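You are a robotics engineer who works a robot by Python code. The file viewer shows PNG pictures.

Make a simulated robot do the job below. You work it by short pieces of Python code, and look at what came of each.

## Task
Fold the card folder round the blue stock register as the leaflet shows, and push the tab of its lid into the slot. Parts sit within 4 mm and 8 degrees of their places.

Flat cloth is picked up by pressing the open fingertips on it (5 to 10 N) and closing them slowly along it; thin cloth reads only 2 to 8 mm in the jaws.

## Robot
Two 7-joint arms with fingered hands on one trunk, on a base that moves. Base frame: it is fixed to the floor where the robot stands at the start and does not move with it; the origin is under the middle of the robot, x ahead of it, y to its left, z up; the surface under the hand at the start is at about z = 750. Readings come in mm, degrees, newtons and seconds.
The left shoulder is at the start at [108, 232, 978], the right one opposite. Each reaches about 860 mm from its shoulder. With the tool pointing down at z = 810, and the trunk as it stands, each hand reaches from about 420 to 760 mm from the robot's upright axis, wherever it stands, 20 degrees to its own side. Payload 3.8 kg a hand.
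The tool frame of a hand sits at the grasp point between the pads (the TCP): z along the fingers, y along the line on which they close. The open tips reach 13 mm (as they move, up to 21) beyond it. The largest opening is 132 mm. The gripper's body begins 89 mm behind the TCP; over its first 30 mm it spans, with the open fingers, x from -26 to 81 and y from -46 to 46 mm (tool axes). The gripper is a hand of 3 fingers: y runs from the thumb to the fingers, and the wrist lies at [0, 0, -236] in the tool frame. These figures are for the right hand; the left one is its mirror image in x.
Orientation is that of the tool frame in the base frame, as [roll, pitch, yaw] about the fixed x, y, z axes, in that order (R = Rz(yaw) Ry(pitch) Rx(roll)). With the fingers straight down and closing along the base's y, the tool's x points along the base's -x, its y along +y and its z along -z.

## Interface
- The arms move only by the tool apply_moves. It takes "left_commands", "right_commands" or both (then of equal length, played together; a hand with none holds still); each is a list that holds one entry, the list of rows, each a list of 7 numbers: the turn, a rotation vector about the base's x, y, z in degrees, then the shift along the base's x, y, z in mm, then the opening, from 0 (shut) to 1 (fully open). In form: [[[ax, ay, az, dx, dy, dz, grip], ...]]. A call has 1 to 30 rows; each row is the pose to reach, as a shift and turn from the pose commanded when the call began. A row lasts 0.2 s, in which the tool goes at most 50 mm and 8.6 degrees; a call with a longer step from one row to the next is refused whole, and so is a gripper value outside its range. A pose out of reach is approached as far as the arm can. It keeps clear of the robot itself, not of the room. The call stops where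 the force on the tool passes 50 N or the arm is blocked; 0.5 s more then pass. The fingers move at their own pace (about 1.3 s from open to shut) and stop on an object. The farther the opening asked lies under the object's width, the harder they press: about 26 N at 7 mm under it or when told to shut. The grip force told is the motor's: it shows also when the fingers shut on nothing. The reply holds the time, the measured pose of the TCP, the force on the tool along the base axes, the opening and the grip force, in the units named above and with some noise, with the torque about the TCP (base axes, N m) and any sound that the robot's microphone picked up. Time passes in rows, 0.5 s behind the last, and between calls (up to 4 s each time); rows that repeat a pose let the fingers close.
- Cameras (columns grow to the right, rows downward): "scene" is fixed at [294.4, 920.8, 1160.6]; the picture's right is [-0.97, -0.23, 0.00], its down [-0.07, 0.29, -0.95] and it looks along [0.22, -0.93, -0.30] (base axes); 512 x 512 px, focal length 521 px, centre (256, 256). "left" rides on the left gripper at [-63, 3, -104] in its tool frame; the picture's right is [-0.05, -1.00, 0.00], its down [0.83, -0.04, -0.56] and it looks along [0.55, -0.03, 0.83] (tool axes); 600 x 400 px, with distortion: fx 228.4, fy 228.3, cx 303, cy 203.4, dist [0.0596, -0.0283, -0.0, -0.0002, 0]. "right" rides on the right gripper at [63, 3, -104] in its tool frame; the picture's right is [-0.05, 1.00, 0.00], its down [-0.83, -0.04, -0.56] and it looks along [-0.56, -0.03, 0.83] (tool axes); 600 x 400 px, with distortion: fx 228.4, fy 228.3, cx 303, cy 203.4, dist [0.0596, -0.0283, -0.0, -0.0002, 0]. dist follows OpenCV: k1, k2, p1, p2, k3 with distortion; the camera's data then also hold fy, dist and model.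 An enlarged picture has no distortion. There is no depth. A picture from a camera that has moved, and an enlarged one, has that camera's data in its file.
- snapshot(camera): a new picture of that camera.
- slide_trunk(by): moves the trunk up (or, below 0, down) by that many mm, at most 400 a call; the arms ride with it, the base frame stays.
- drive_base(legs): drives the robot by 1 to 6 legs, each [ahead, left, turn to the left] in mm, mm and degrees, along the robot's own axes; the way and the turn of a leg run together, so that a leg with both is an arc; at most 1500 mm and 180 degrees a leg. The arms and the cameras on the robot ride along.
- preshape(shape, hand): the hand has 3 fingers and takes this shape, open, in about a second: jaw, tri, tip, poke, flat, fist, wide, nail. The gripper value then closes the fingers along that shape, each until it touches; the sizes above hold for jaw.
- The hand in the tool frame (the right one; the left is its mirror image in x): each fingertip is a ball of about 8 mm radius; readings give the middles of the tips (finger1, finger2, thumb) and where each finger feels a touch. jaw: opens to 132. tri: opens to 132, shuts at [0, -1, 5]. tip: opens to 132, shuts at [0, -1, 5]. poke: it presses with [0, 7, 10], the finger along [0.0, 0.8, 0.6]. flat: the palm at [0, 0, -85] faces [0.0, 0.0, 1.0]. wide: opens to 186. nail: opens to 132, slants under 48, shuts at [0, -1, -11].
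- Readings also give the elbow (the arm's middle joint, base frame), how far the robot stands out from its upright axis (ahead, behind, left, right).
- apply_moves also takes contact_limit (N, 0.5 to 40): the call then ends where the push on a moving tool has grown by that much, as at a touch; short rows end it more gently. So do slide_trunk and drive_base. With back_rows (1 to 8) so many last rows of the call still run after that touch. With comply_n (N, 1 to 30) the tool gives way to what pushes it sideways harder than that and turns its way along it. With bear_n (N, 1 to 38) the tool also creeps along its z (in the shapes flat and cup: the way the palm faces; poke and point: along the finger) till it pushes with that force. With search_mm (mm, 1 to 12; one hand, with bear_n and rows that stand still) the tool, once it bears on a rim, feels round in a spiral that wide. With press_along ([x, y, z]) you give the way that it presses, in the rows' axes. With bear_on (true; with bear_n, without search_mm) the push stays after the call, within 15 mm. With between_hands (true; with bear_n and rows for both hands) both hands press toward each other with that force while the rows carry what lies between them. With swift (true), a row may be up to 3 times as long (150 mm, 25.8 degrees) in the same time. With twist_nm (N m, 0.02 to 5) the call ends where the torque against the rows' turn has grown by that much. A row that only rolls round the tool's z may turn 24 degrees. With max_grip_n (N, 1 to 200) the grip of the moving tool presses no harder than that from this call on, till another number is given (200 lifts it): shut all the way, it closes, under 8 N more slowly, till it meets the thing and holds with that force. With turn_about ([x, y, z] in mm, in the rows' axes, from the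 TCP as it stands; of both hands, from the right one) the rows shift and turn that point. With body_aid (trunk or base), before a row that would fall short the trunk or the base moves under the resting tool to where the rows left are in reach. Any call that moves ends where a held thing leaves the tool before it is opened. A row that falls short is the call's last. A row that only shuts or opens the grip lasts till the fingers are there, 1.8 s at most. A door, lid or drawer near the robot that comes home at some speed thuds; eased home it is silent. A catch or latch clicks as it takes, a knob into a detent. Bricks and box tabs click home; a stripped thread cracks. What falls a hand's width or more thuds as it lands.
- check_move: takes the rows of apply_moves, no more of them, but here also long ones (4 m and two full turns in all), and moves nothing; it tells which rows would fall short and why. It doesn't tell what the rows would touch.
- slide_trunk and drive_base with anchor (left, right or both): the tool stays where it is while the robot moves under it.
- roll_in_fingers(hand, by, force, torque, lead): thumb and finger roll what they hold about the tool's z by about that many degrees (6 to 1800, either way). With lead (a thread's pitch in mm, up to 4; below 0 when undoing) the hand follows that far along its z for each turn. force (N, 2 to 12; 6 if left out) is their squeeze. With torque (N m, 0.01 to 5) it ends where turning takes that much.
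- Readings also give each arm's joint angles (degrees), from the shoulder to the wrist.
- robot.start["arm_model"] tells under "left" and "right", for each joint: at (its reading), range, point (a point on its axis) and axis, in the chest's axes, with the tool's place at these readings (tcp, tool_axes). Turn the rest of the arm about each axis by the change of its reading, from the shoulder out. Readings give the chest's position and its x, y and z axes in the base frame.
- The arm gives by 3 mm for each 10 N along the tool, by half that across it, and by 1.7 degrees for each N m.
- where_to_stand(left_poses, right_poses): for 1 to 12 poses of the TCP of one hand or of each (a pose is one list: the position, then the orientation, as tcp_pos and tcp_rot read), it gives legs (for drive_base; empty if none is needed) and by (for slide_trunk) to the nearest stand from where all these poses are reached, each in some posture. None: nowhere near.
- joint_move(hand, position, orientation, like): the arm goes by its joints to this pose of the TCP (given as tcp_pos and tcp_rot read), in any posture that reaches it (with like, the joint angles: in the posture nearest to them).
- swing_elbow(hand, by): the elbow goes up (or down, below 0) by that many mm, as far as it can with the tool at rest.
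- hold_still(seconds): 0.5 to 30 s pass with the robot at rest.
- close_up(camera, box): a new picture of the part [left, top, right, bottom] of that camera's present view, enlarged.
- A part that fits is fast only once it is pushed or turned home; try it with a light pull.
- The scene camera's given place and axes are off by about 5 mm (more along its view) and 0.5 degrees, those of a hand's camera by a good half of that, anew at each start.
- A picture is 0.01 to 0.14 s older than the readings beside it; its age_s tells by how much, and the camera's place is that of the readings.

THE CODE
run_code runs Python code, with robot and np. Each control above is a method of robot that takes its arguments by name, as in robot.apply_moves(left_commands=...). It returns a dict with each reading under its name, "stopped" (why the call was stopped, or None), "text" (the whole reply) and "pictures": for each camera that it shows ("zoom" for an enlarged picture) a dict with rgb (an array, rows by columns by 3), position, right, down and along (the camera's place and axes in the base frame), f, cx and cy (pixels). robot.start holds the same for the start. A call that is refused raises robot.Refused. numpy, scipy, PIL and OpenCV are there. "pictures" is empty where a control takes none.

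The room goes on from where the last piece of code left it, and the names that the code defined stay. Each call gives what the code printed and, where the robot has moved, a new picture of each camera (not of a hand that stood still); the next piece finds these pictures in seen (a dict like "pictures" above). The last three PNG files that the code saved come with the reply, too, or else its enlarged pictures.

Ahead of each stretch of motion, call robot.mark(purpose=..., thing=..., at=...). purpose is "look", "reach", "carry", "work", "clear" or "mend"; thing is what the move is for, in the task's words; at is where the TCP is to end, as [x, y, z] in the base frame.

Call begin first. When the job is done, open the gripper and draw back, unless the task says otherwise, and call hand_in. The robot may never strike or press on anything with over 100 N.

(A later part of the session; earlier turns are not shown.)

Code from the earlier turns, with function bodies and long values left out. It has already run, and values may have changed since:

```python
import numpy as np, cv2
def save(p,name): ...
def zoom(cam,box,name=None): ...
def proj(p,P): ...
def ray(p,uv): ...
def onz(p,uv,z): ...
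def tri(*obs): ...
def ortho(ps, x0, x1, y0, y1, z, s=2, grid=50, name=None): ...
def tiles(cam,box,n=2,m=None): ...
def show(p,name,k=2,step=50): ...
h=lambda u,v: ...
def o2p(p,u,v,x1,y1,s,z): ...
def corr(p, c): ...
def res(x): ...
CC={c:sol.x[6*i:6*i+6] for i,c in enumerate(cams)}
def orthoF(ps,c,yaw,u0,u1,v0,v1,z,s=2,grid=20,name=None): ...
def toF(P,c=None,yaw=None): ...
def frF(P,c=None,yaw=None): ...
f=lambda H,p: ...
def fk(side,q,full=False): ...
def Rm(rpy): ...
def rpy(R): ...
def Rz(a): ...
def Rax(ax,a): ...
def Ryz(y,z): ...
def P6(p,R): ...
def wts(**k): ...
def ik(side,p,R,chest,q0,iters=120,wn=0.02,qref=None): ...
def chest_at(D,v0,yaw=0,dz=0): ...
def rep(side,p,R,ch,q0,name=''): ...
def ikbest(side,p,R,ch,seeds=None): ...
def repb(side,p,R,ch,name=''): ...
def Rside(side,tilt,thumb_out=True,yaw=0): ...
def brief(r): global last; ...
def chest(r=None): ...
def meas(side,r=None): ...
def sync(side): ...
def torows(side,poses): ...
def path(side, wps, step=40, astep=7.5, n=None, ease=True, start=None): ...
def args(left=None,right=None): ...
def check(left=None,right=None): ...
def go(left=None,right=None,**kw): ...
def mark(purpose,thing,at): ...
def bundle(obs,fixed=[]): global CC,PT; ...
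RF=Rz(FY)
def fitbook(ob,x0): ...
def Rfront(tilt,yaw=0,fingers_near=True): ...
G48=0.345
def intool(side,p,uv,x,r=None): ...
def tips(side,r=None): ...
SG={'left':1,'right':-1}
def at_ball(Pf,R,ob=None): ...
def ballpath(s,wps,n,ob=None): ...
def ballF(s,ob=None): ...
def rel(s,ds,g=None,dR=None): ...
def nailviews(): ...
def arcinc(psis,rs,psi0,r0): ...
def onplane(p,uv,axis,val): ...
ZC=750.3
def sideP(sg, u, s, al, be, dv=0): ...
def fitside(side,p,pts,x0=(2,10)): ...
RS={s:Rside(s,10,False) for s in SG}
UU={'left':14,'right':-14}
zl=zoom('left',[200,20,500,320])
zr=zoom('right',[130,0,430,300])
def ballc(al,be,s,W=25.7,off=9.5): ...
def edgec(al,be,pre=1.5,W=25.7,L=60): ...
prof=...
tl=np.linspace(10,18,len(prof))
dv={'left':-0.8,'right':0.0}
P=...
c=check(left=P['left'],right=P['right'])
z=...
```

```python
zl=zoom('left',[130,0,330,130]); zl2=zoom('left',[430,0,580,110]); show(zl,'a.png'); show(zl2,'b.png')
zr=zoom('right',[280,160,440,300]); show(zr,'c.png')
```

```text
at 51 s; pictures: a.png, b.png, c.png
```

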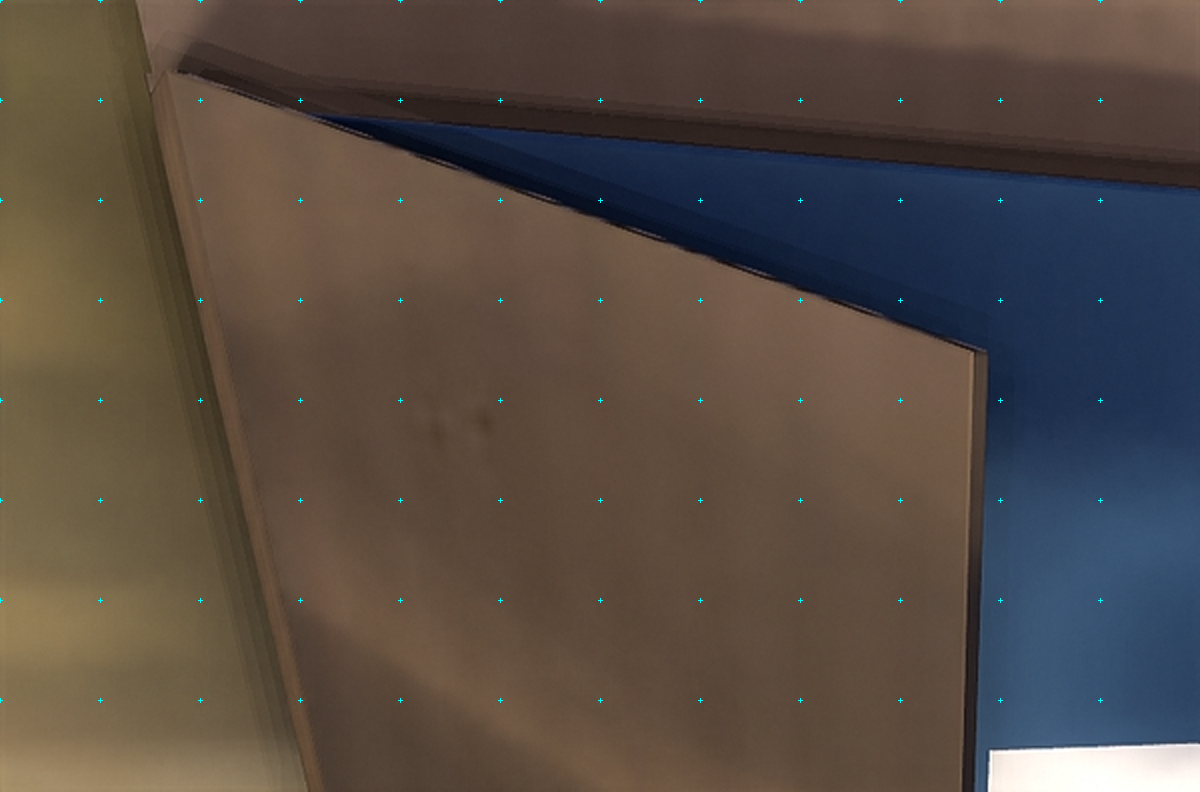

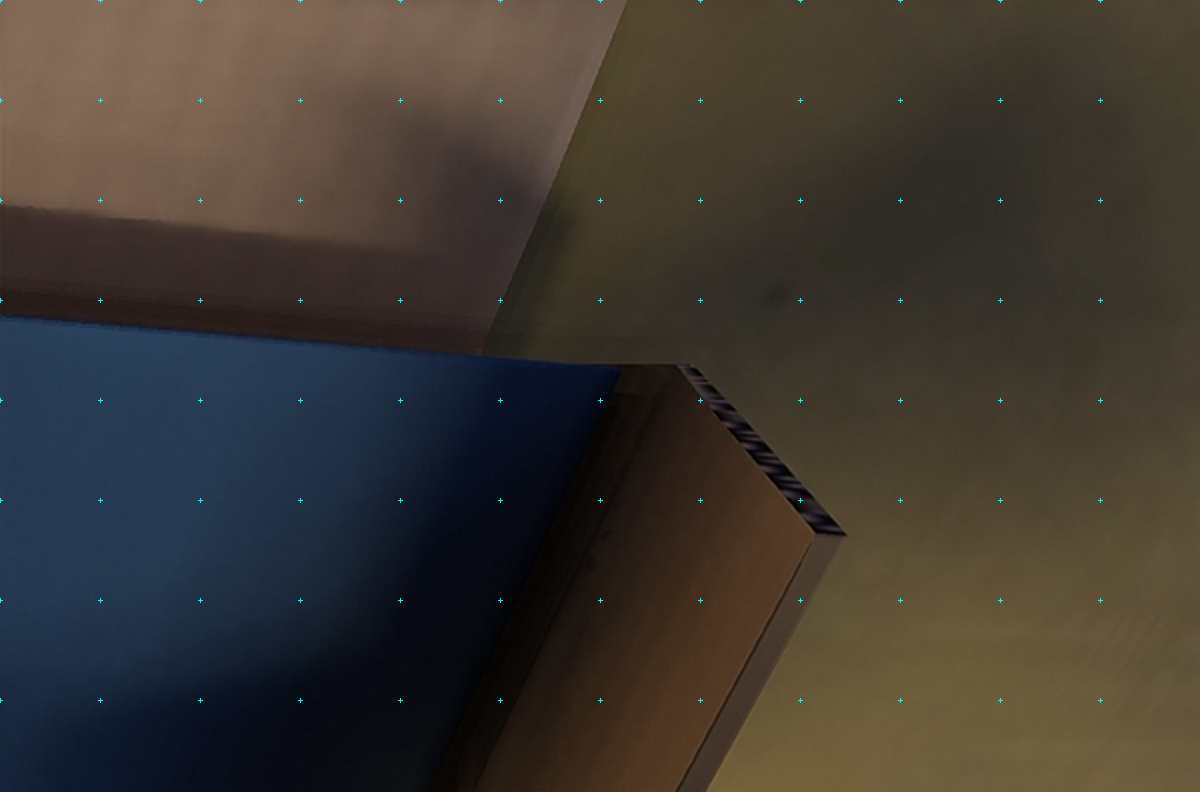

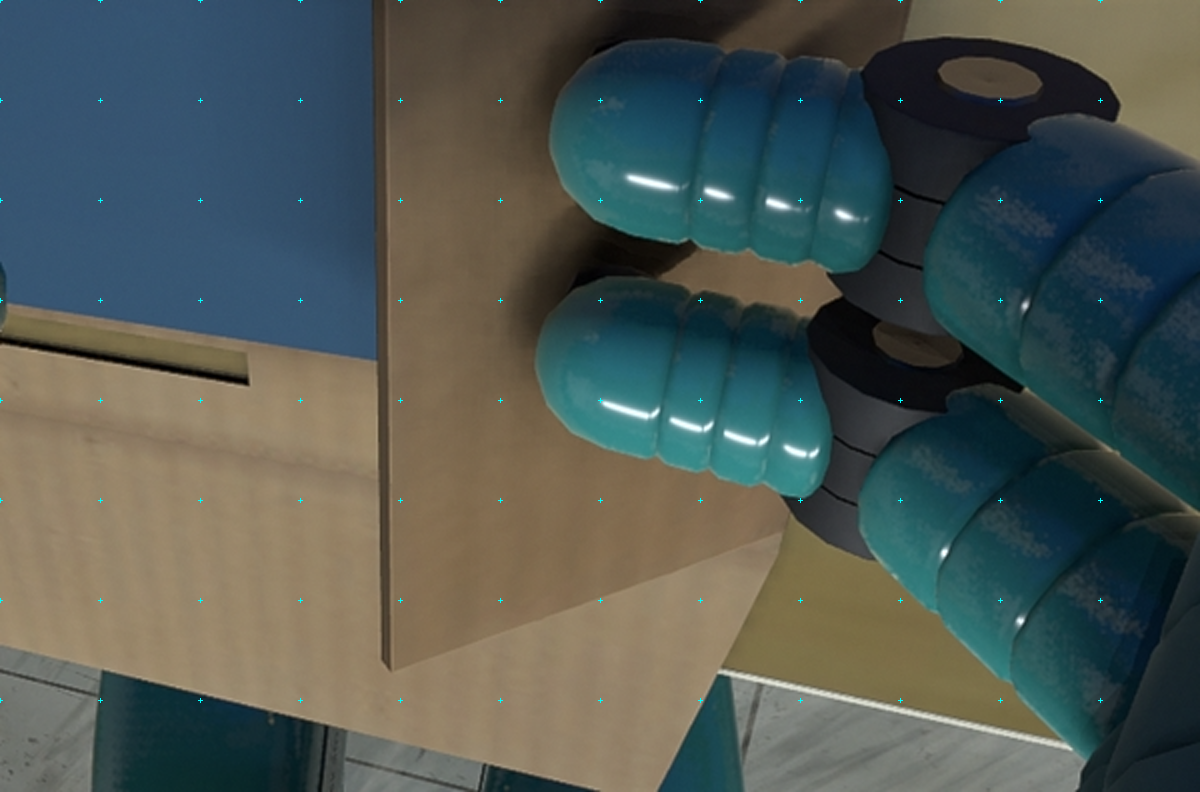

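```python
L=corr(seen['left'],CC['left']); 
print('left tip',onplane(L,(286.5,298),0,-68.7),'wall top',onplane(L,(238.5,317),0,-81))
print('right tip',onplane(corr(zr,CC['right']),h(384,662),0,-68.7),'wall top',onplane(corr(zr,CC['right']),h(780,533),0,-81))
print('right tip (L cam)',toF(tri((corr(zl2,CC['left']),h(815,535)),(corr(seen['right'],CC['right']),(319,0)))[0]))
fitside('left',zl,[((68.7,85.7),(988,351)),((81,25.7),(176,71)),((None,85.7),(974,790)),((None,25.7),(328,790))],x0=(90,50))
SG['x']=-1
def fitside2(cam,sg,p,pts,x0):
    global SG; old=SG[cam]; SG[cam]=sg; x=fitside(cam,p,pts,x0); SG[cam]=old; return x
del SG['x']
fitside2('left',-1,zl2,[((68.7,85.7),(815,535)),((81,25.7),(678,366)),((None,85.7),(677,790)),((None,25.7),(475,790))],(90,50))
fitside('right',zr,[((-68.7,85.7),(383,662)),((-81,25.7),(776,533)),((None,85.7),(373,0)),((None,25.7),(905,0))],x0=(90,50))
```

```text
left tip [-68.7  60.  814.5] wall top [-81.   92.4 811.1]
right tip [-68.7 -64.  820.5] wall top [ -81.  -105.7  777.8]
right tip (L cam) [ 63.21572412 -64.40774059 818.15049633]
left [ 1.055e+02  3.410e+01  1.000e-01  4.000e-01 -1.600e+00] 2.5 edge [  0.   57.7 814. ]
left [92.4 41.1 -0.5 -0.1 -2.7] 1.3 edge [  0.  -67.9 819.6]
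right [99.  35.6 -0.8  0.2  1.5] 2.6 edge [  0.  -64.1 818.4]
at 51 s; pictures: none, as the robot has not moved
```

```python
prof=[(79,806.5),(73.5,800),(69.5,793),(67,787),(66,783),(66,780.8)]
RS={s:Rside(s,18,False) for s in SG}
P={s:[(at_ball([UU[s],SG[s]*a+dv[s],z+(0.6 if s=='left' else -0.4)],RS[s]),RS[s],G48) for a,z in prof] for s in SG}
c=check(left=P['left'],right=P['right'])
if 'every row' in c['text']:
    mark('work','side flaps of the card folder',P['right'][-1][0])
    r=go(left=P['left'],right=P['right']); print(tips('left'),tips('right'))
    z=zoom('scene',[270,215,390,335]); show(z,'c.png',step=1000)
```

```text
CHECK every row is in reach
left fingertips at the last pose, as now bent (base frame): [[423.0, -107.0, 781.0], [400.0, -104.0, 780.0], [407.0, -164.0, 801.0]]
right fingertips at the last pose, as now bent (base frame): [[386.0, -235.0, 780.0], [362.0, -234.0, 780.0], [379.0, -175.0, 801.0]]
t 53.0 stopped: None
  l F [ 12.5  32.4 782.4] rot [-162.3, 0.2, 175.3] f [1.1, 0.7, 5.5] tq [0.21, -0.02, -0.04] op 43.4 g 0.1 q [108, 57, -57, 111, -87, 84, -12] tips [[-12.4, 29.9, -10.9], [12.7, 29.7, -11.0], [0.6, -31.7, -11.4]]
  r F [-15.3 -34.1 781.1] rot [-162.1, 0.1, -4.7] f [-0.1, 0.6, 4.4] tq [-0.15, 0.0, -0.02] op 43.9 g 0.0 q [106, 56, -54, 116, -88, 86, -8] tips [[12.3, 29.6, -11.1], [-12.0, 30.4, -11.1], [-0.2, -33.0, -12.5]]
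  > left_touch: [[-10.4, 34.2, -4.6], [12.0, 33.6, -3.8], -]
  > right_touch: [[12.2, 33.8, -4.2], [-11.0, 52.8, -11.2], -]
  > left joints allow a turn about the tool's z of: [160.0, -180.0]
  > right joints allow a turn about the tool's z of: [180.0, -160.0]
[[ 2.500e+01  6.420e+01  7.837e+02]
 [-1.000e-01  6.400e+01  7.838e+02]
 [ 1.190e+01  5.700e+00  8.029e+02]] [[ -3.  -65.7 782.5]
 [-27.3 -66.4 782.3]
 [-15.5  -6.5 803.1]]
at 53 s; pictures: scene, right, left, c.png
```

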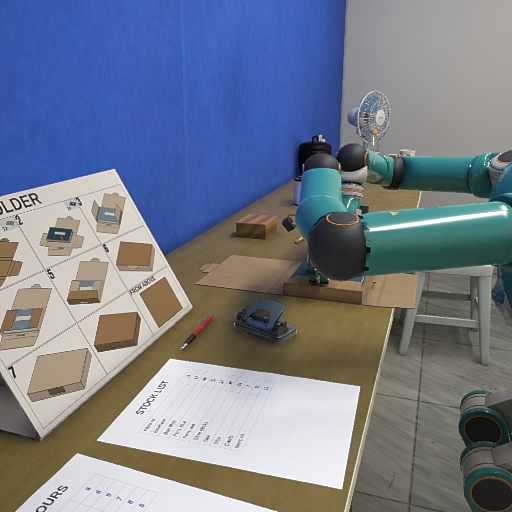

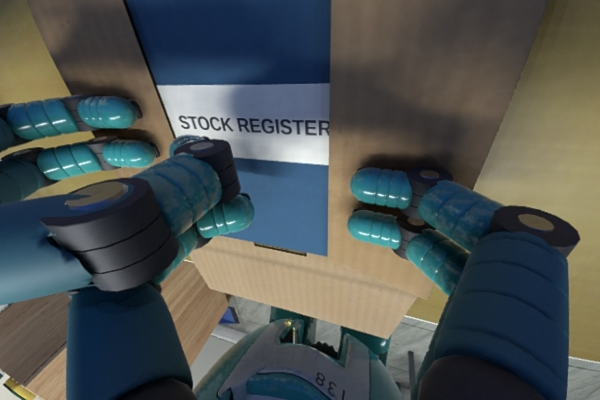

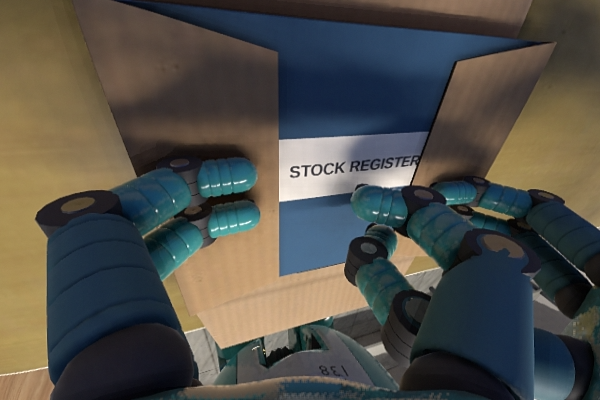

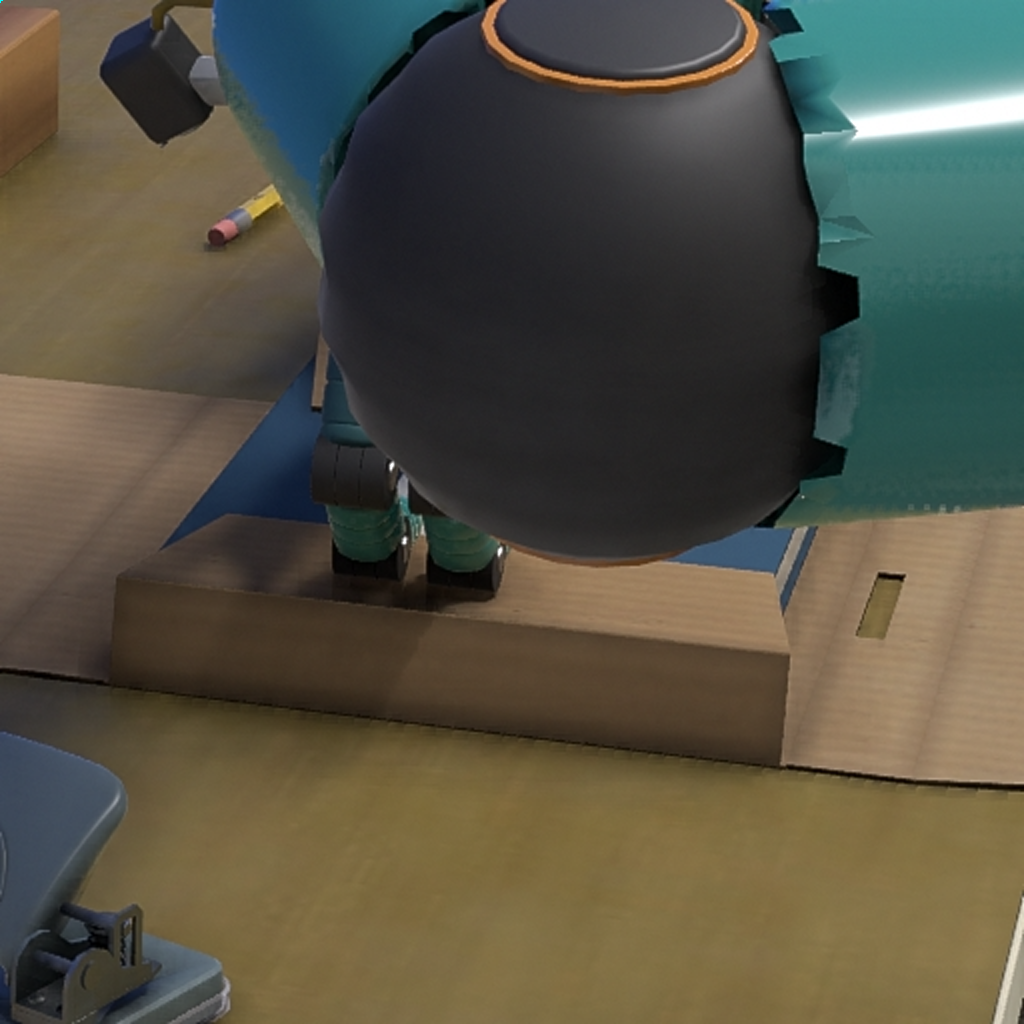

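```python
def sidecheck():
    global zl,zl2,zr
    zl=zoom('left',[60,0,320,170]); zl2=zoom('left',[400,0,590,125]); show(zl,'a.png'); show(zl2,'b.png')
    zr=zoom('right',[230,170,470,340]); show(zr,'c.png')
sidecheck()
L=corr(seen['left'],CC['left']); Rr=corr(seen['right'],CC['right'])
print('left tip near',onplane(L,(279.5,275.5),0,-68.7),'right tip near',onplane(Rr,(327,256),0,-68.7))
print('far',toF(onz(L,(278,51),774)).round(1),toF(onz(L,(456,61),774)).round(1),toF(onz(L,(556,43),777)).round(1),toF(onz(L,(75,0),777)).round(1))
```

```text
left tip near [-68.7  42.2 769.9] right tip near [-68.7 -45.9 771.8]
far [ 69.3  43.  774. ] [ 69.  -46.9 774. ] [  80.3 -108.6  777. ] [ 78.7 102.6 777. ]
at 53 s; pictures: a.png, b.png, c.png
```

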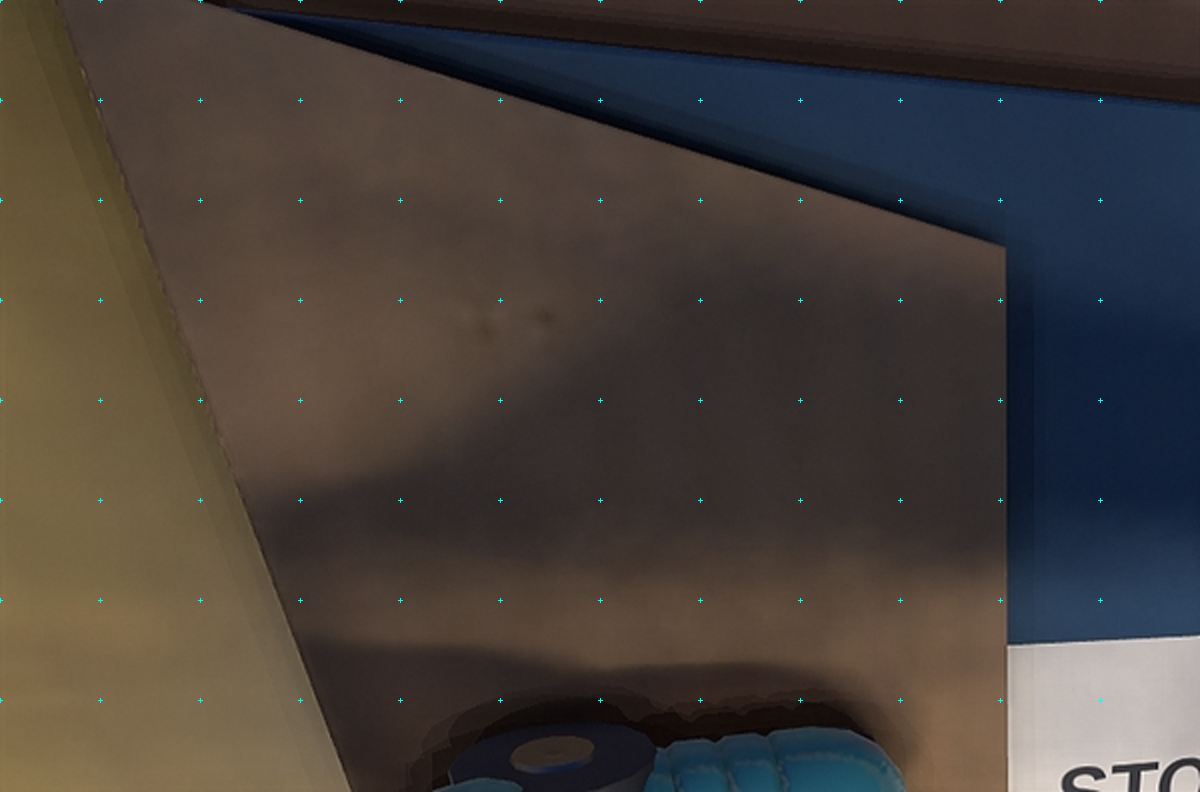

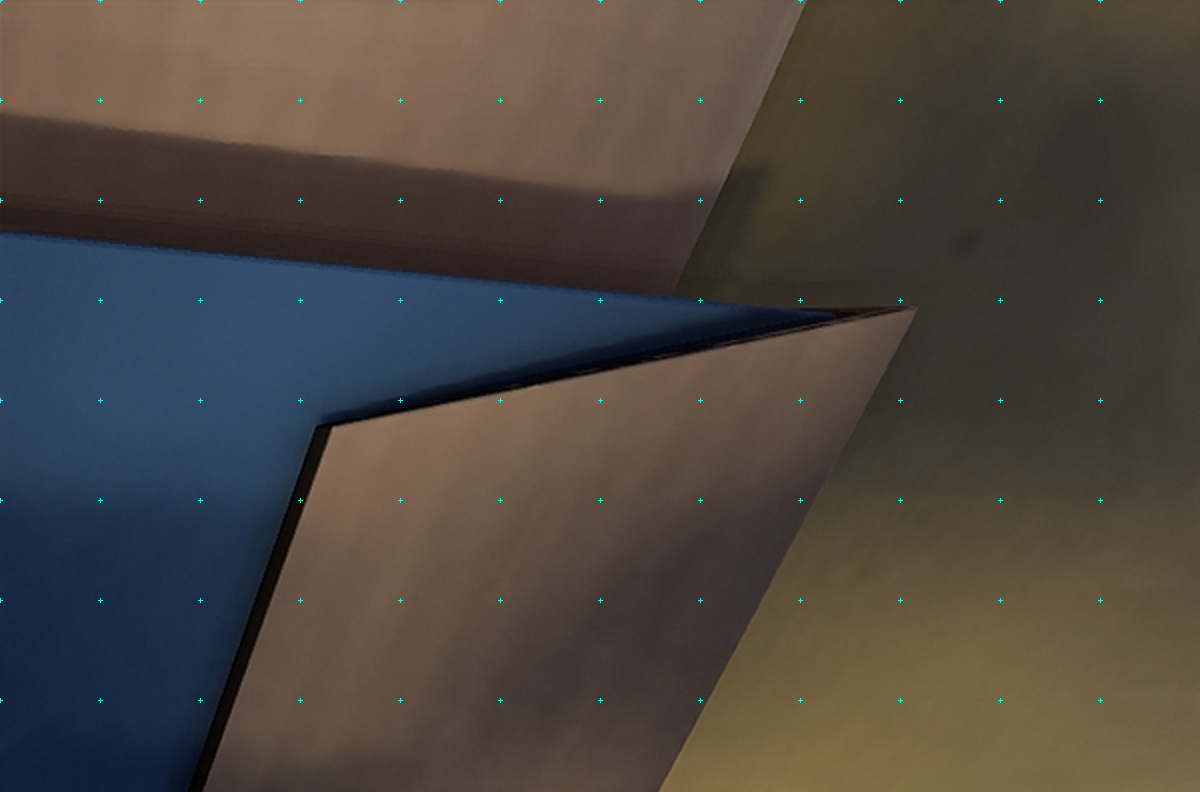

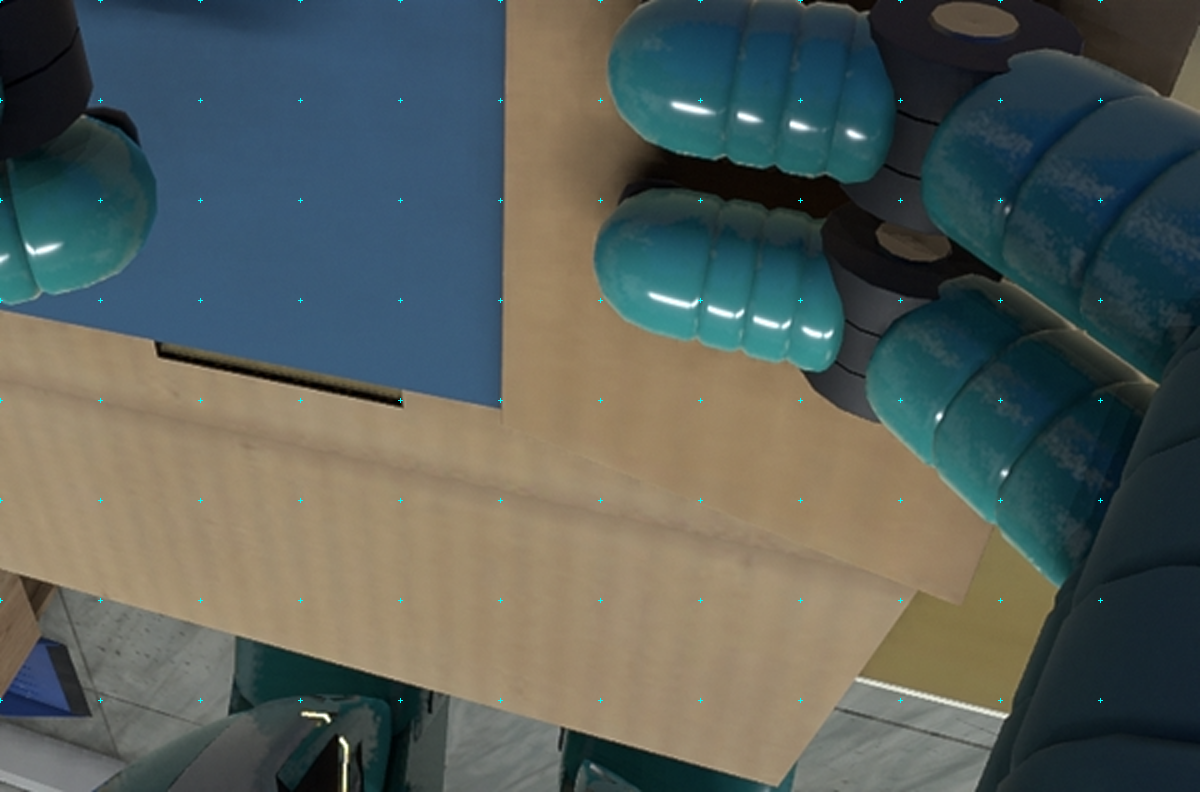

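```python
DR={'left':12.0,'right':10.0}
P={s:rel(s,[[0,SG[s]*DR[s]*f,0] for f in (0.15,0.4,0.65,0.88,1.0)]) for s in SG}
mark('work','side flaps of the card folder',P['right'][-1][0])
r=go(left=P['left'],right=P['right']); print(tips('left'),tips('right'))
z=zoom('scene',[270,215,390,335]); show(z,'c.png',step=1000)
```

```text
t 54.5 stopped: None
  l F [ 10.6  44.4 782.4] rot [-162.2, 0.3, 175.4] f [-0.8, -1.9, 6.2] tq [0.24, -0.03, 0.03] op 43.4 g 0.0 q [107, 59, -56, 112, -86, 84, -12] tips [[-12.4, 29.9, -10.9], [12.7, 29.7, -11.0], [0.6, -31.7, -11.4]]
  r F [-15.9 -43.3 781.8] rot [-162.1, 0.1, -4.7] f [0.1, 1.2, 4.9] tq [-0.16, 0.01, 0.02] op 43.1 g 0.1 q [105, 58, -54, 117, -87, 86, -9] tips [[12.3, 29.6, -11.1], [-12.0, 30.4, -11.1], [-0.2, -33.0, -12.5]]
  > left_touch: [[-11.1, 34.1, -3.8], [12.0, 34.5, -4.1], -]
  > right_touch: [[12.2, 32.8, -4.1], [-10.2, 34.2, -3.9], -]
  > left joints allow a turn about the tool's z of: [160.0, -180.0]
  > right joints allow a turn about the tool's z of: [180.0, -160.0]
[[ 22.9  76.2 783.7]
 [ -2.2  76.  783.7]
 [  9.9  17.7 802.9]] [[ -3.6 -74.9 783.2]
 [-27.9 -75.6 783. ]
 [-16.  -15.7 803.8]]
at 54 s; pictures: scene, right, left, c.png
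```

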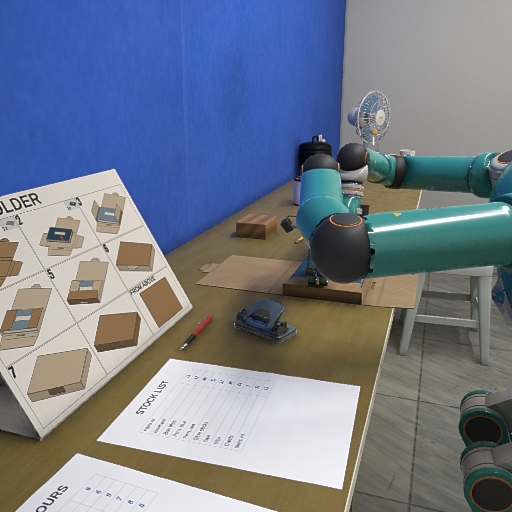

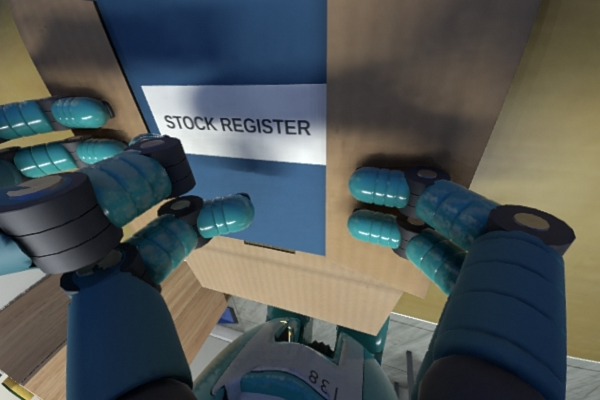

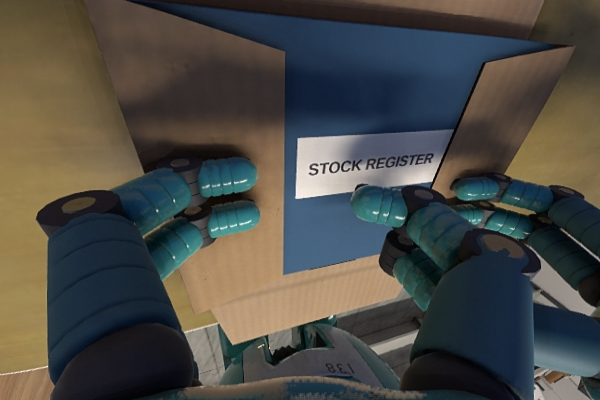

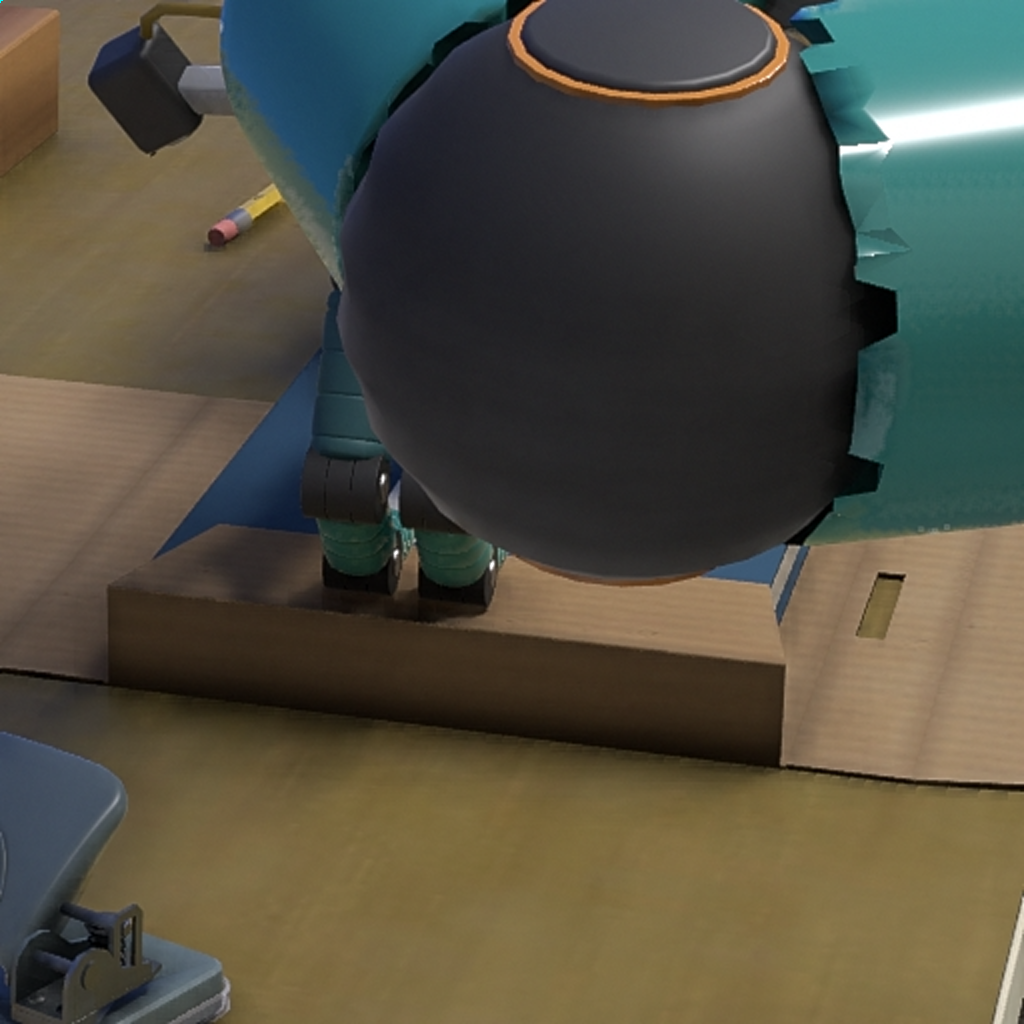

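```python
L=corr(seen['left'],CC['left']); Rr=corr(seen['right'],CC['right'])
print('left tip near',onplane(L,(283.7,274),0,-68.7),'right tip near',onplane(Rr,(325,256),0,-68.7))
print('far',toF(onz(L,(285,50),772)).round(1),toF(onz(L,(485,62),772)).round(1),toF(onz(L,(575,46),777)).round(1))
print('label',[toF(onz(L,uv,770)).round(1) for uv in [(297,138),(295,199)]],[toF(onz(Rr,uv,770)).round(1) for uv in [(141,86)]])
print('front flap corners',toF(onz(L,(229,339),750.3)).round(1),toF(onz(Rr,(378,335),750.3)).round(1))
```

```text
left tip near [-68.7  51.3 770.3] right tip near [-68.7 -54.7 769. ]
far [ 69.4  51.9 772. ] [ 68.9 -57.3 772. ] [  80.3 -115.9  777. ]
label [array([ 33.2,  44.9, 770. ]), array([ -3.7,  44.7, 770. ])] [array([ 34.5,  45.5, 770. ])]
front flap corners [-170.7  100.5  750.3] [-178.9 -100.4  750.3]
at 54 s; pictures: none, as the robot has not moved
```

```python
P={s:rel(s,[[0,0,3],[0,SG[s]*1,10],[0,SG[s]*4,22],[0,SG[s]*9,36],[0,SG[s]*13,46]]) for s in SG}
mark('clear','side flaps of the card folder',P['right'][-1][0])
r=go(left=P['left'],right=P['right']); print(tips('left'),tips('right'))
z=zoom('scene',[270,215,390,335]); show(z,'c.png',step=1000)
```

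```text
t 56.0 stopped: None
  l F [ 10.8  57.  824.5] rot [-161.9, 0.3, 175.4] f [0.0, 0.1, -0.5] tq [0.02, 0.0, -0.02] op 43.4 g 0.1 q [110, 62, -53, 112, -81, 88, -13] tips [[-11.9, 30.7, -10.8], [11.7, 31.3, -10.8], [-0.5, -31.1, -12.1]]
  r F [-15.1 -58.1 825.2] rot [-161.9, 0.2, -4.6] f [0.9, 0.4, 0.3] tq [-0.01, 0.01, 0.01] op 43.1 g 0.0 q [108, 61, -50, 116, -81, 89, -10] tips [[11.9, 29.8, -10.0], [-12.2, 31.0, -10.6], [-0.2, -33.0, -12.5]]
  > right_touch: [[14.6, 27.0, -2.4], -, -]
  > left joints allow a turn about the tool's z of: [160.0, -190.0]
  > right joints allow a turn about the tool's z of: [180.0, -160.0]
[[ 22.7  89.6 825.3]
 [ -0.9  90.1 825. ]
 [ 11.3  31.2 845.7]] [[ -3.1 -89.5 825.4]
 [-27.2 -90.8 825.7]
 [-15.2 -30.6 847.3]]
at 56 s; pictures: scene, right, left, c.png
```

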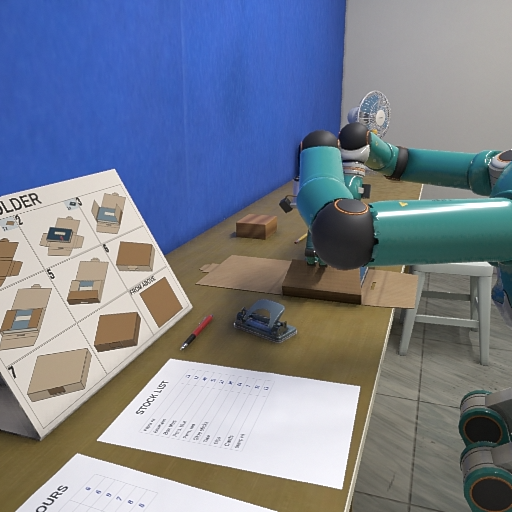

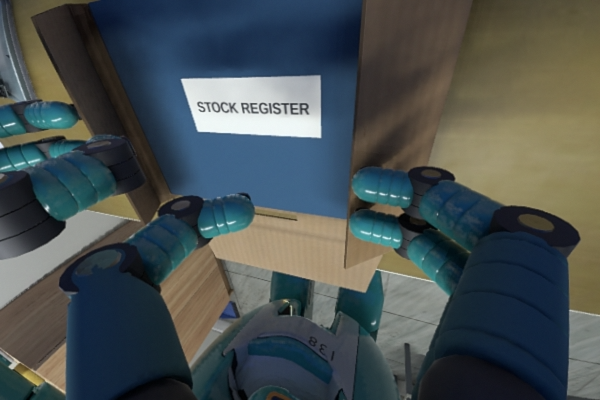

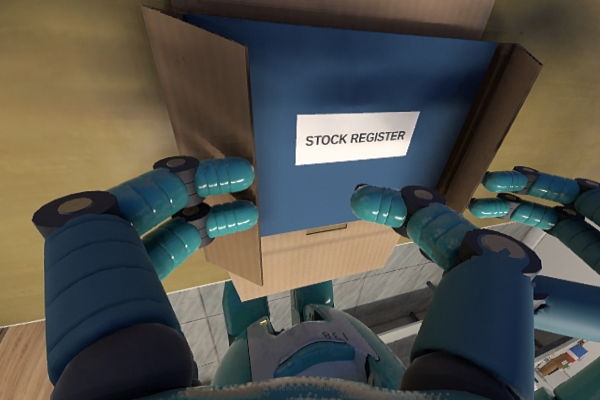

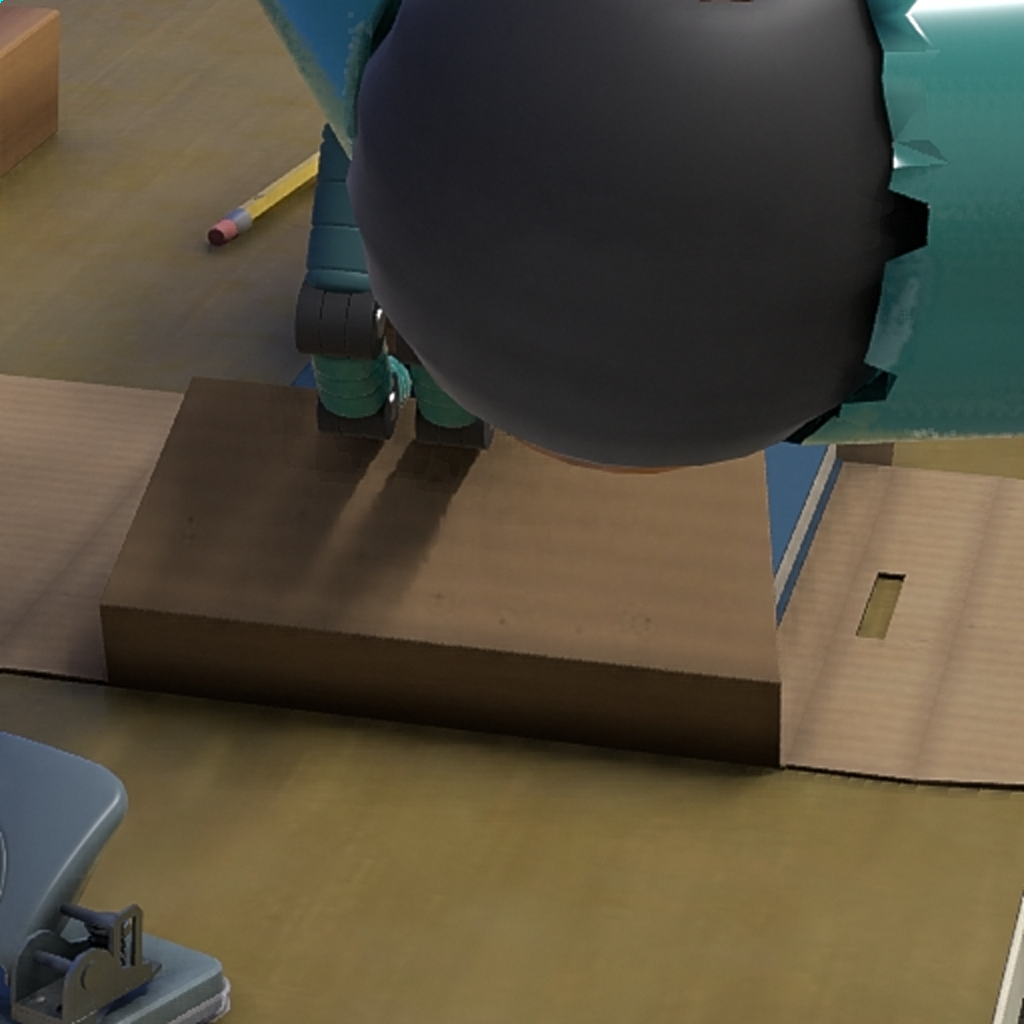

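```python
zl=zoom('left',[120,0,300,120]); zl2=zoom('left',[440,10,580,110]); show(zl,'a.png'); show(zl2,'b.png')
zr=zoom('right',[20,0,230,240]); show(zr,'c.png')
L=corr(seen['left'],CC['left']); Rr=corr(seen['right'],CC['right'])
print('left tip near',onplane(L,(261.5,286),0,-68.7),'right tip near',onplane(Rr,(345,268),0,-68.7))
```

```text
left tip near [-68.7  81.  820.5] right tip near [-68.7 -81.6 820.4]
at 56 s; pictures: a.png, b.png, c.png
```

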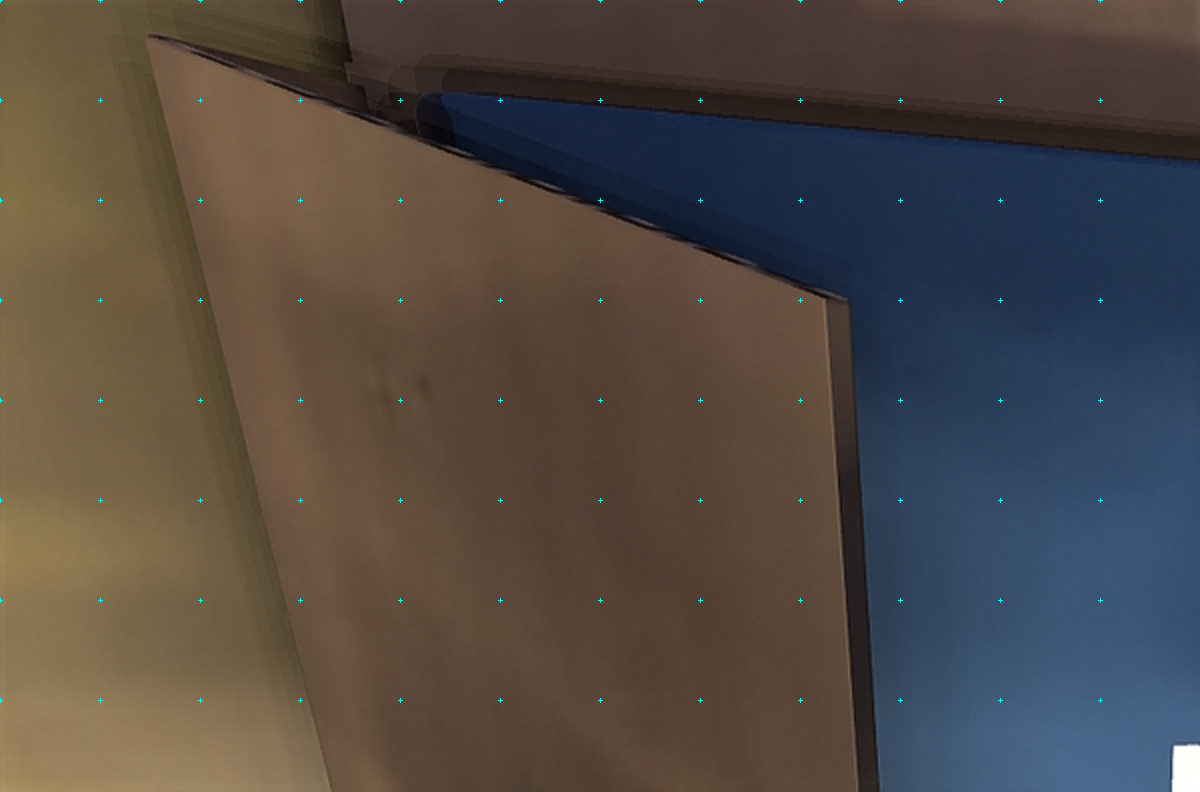

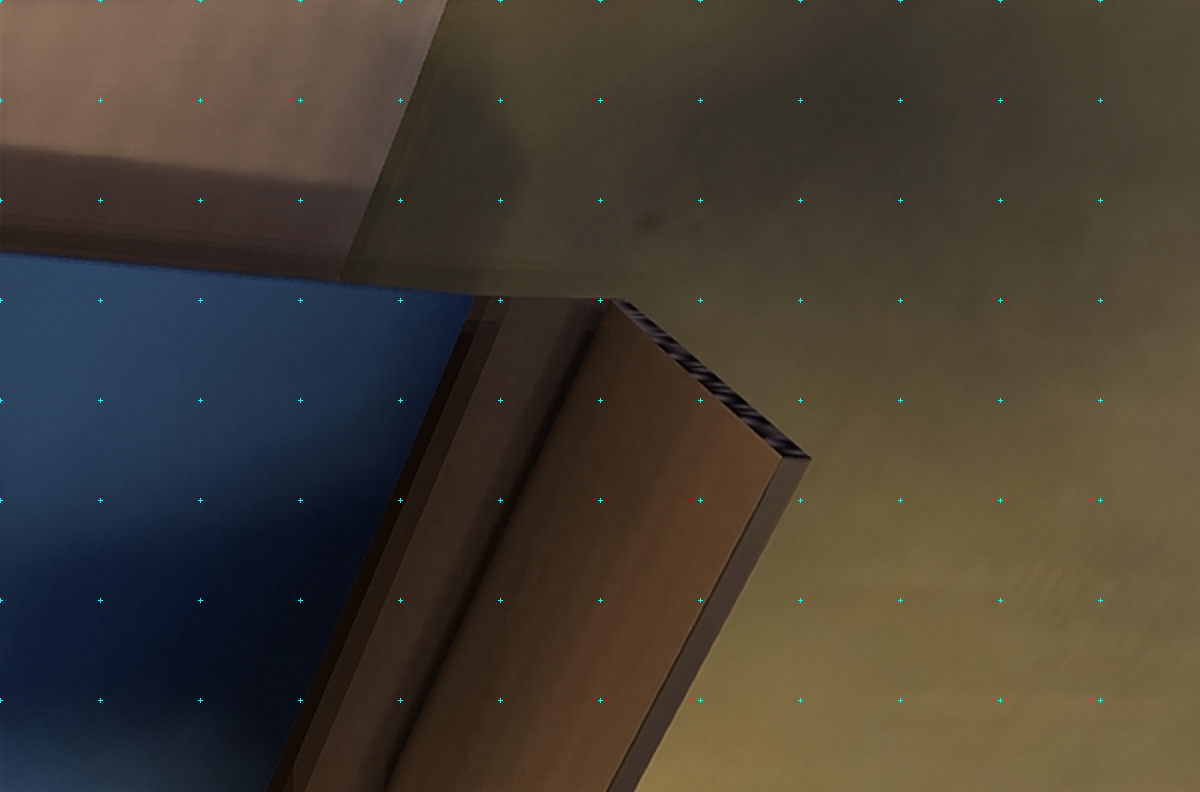

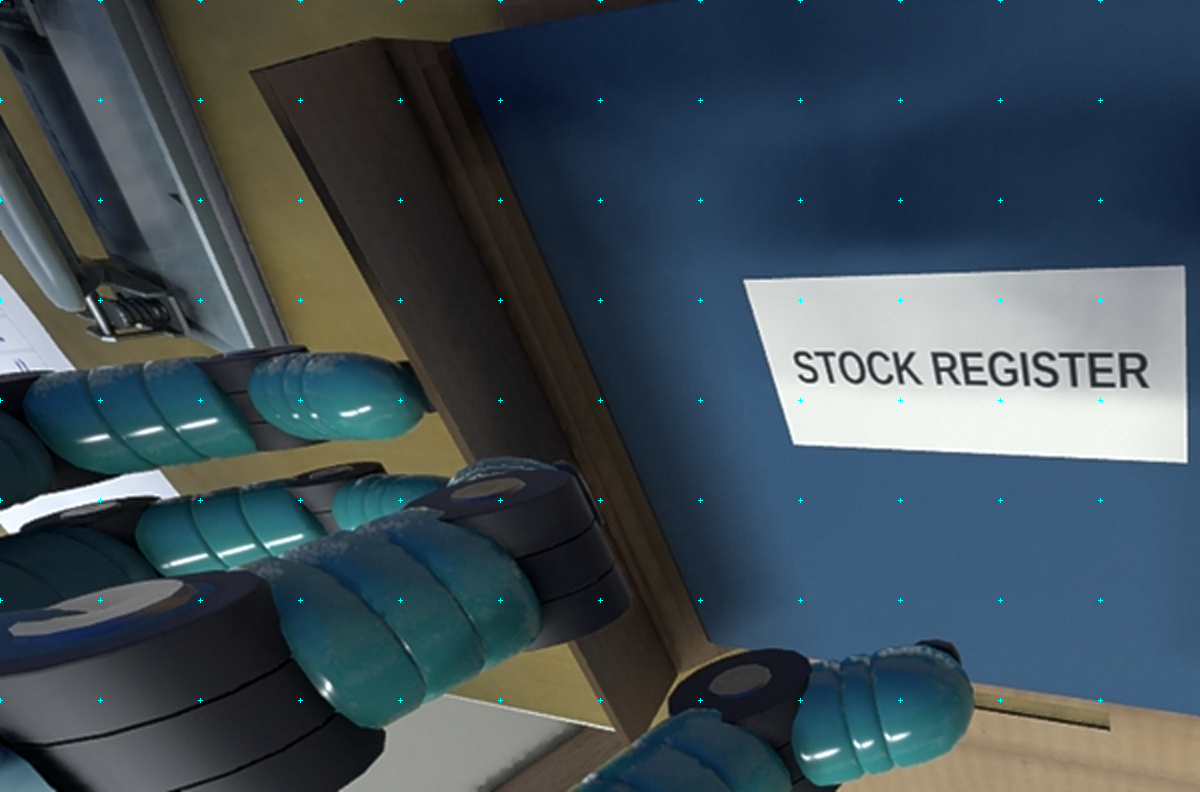

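```python
ch=chest()
TB=np.array([0,-74.6,4.3])   # open thumb tip
FB=np.array([0,74,5.2])      # middle of the open fingertips
def Rth(tilt,yaw=0): return Rside('right',tilt,True,yaw)
for nm,b,t,yw in [('under',[-166,-85,738],70,0),('under',[-166,-85,738],70,10),('under',[-166,-85,738],65,15),('mid',[-100,-85,825],70,0),('pin',[-35,-62,787],70,0),('hold',[-55,-98,787],70,0),('tab',[-127,0,779],70,0),('tab',[-127,0,779],70,-15),('tab',[-95,0,765],70,-15),('tab',[-127,0,779],55,-15)]:
    R=Rth(t,yw); repb('right',at_ball(b,R,TB),R,ch,f'{nm}{t},{yw}')
RL0=Rside('left',0,False)
repb('left',frF([45,0,787]),RL0,ch,'hold')
for rad in (110,140):
  for th in (0,30,60,80):
    Rr_=Rax(RF[:,1],-th); R=Rr_@Rside('left',4,False); b=np.array([82.5,0,750.3])+RF.T@Rr_@RF@np.array([rad,114,8])
    repb('left',at_ball(b,R),R,ch,f'lid{rad},{th}')
for th in (40,90,135,180):
    R=Rside('left',70,False); b=[82.5+150*np.cos(np.radians(th)),88,750+150*np.sin(np.radians(th))+30*th/180]
    repb('left',at_ball(b,R,FB),R,ch,f'push{th}')
```

```text
under70,0r e=6,2 q=[ 33.  58.   0. 144. -73.  57. 141.] marg=0(J4) elbowF=[-329. -500.  768.]
under70,10r e=0,0 q=[ 61.  93. -41. 142. -33.  32. 102.] marg=2(J4) elbowF=[-265. -543.  952.]
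under65,15r e=0,0 q=[ 71.  90. -46. 141. -42.  37. 112.] marg=3(J4) elbowF=[-243. -534.  950.]
mid70,0 r e=0,0 q=[ 76.  97. -38. 138. -28.  30. 118.] marg=6(J4) elbowF=[-259. -538.  996.]
pin70,0 r e=0,0 q=[ 83.  83. -48. 125. -40.  34. 122.] marg=19(J4) elbowF=[-201. -511.  945.]
hold70,0r e=0,0 q=[ 74.  91. -41. 128. -31.  36. 112.] marg=16(J4) elbowF=[-240. -533.  961.]
tab70,0 r e=0,0 q=[ 89.  79. -57. 144. -85.  20. 167.] marg=0(J4) elbowF=[-178. -495.  939.]
tab70,-15r e=19,6 q=[  54.   24.   -6.  144. -109.   82.  172.] marg=0(J4) elbowF=[-238. -325.  677.]
tab70,-15r e=3,1 q=[  51.    8.   -0.  144. -118.   95.  163.] marg=0(J4) elbowF=[-269. -247.  652.]
tab55,-15r e=8,3 q=[  69.   17.  -12.  144. -118.  106. -172.] marg=0(J4) elbowF=[-169. -262.  710.]
hold    l e=0,0 q=[130.  44. -81.  92. -80.  88. -12.] marg=27(J6) elbowF=[ -48.  284. 1029.]
lid110,0l e=0,0 q=[122.  42. -79.  58. -83.  86. -46.] marg=29(J6) elbowF=[-43. 283. 988.]
lid110,30l e=0,0 q=[ 123.   58.  -78.  100. -110.   75.  -17.] marg=40(J6) elbowF=[ -71.  368. 1013.]
lid110,60l e=0,0 q=[ 128.   63.  -91.  128. -148.   81.   14.] marg=16(J4) elbowF=[ -85.  388. 1036.]
lid110,80l e=0,0 q=[ 156.   43. -136.  137. -164.   93.   57.] marg=0(J5) elbowF=[ -86.  266. 1143.]
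lid140,0l e=0,0 q=[123.  35. -78.  42. -84.  88. -55.] marg=27(J6) elbowF=[-39. 244. 983.]
lid140,30l e=0,0 q=[ 124.   56.  -77.   93. -108.   75.  -23.] marg=40(J6) elbowF=[ -66.  356. 1017.]
lid140,60l e=0,0 q=[ 130.   64.  -88.  125. -144.   79.    9.] marg=19(J4) elbowF=[ -88.  390. 1044.]
lid140,80l e=0,0 q=[ 153.   52. -126.  138. -164.   92.   45.] marg=0(J5) elbowF=[ -90.  316. 1132.]
push40  l e=0,0 q=[107.  58. -51.  61. -38.  71. -69.] marg=44(J6) elbowF=[-79. 389. 950.]
push90  l e=0,0 q=[ 95.  71. -33.  95. -45.  63. -47.] marg=49(J4) elbowF=[-131.  460.  945.]
push135 l e=0,0 q=[ 80.  85. -27. 121. -40.  47. -46.] marg=23(J4) elbowF=[-203.  517.  956.]
push180 l e=0,0 q=[ 62.  87. -28. 131. -42.  35. -59.] marg=13(J4) elbowF=[-240.  534.  933.]
at 56 s; pictures: none, as the robot has not moved
```

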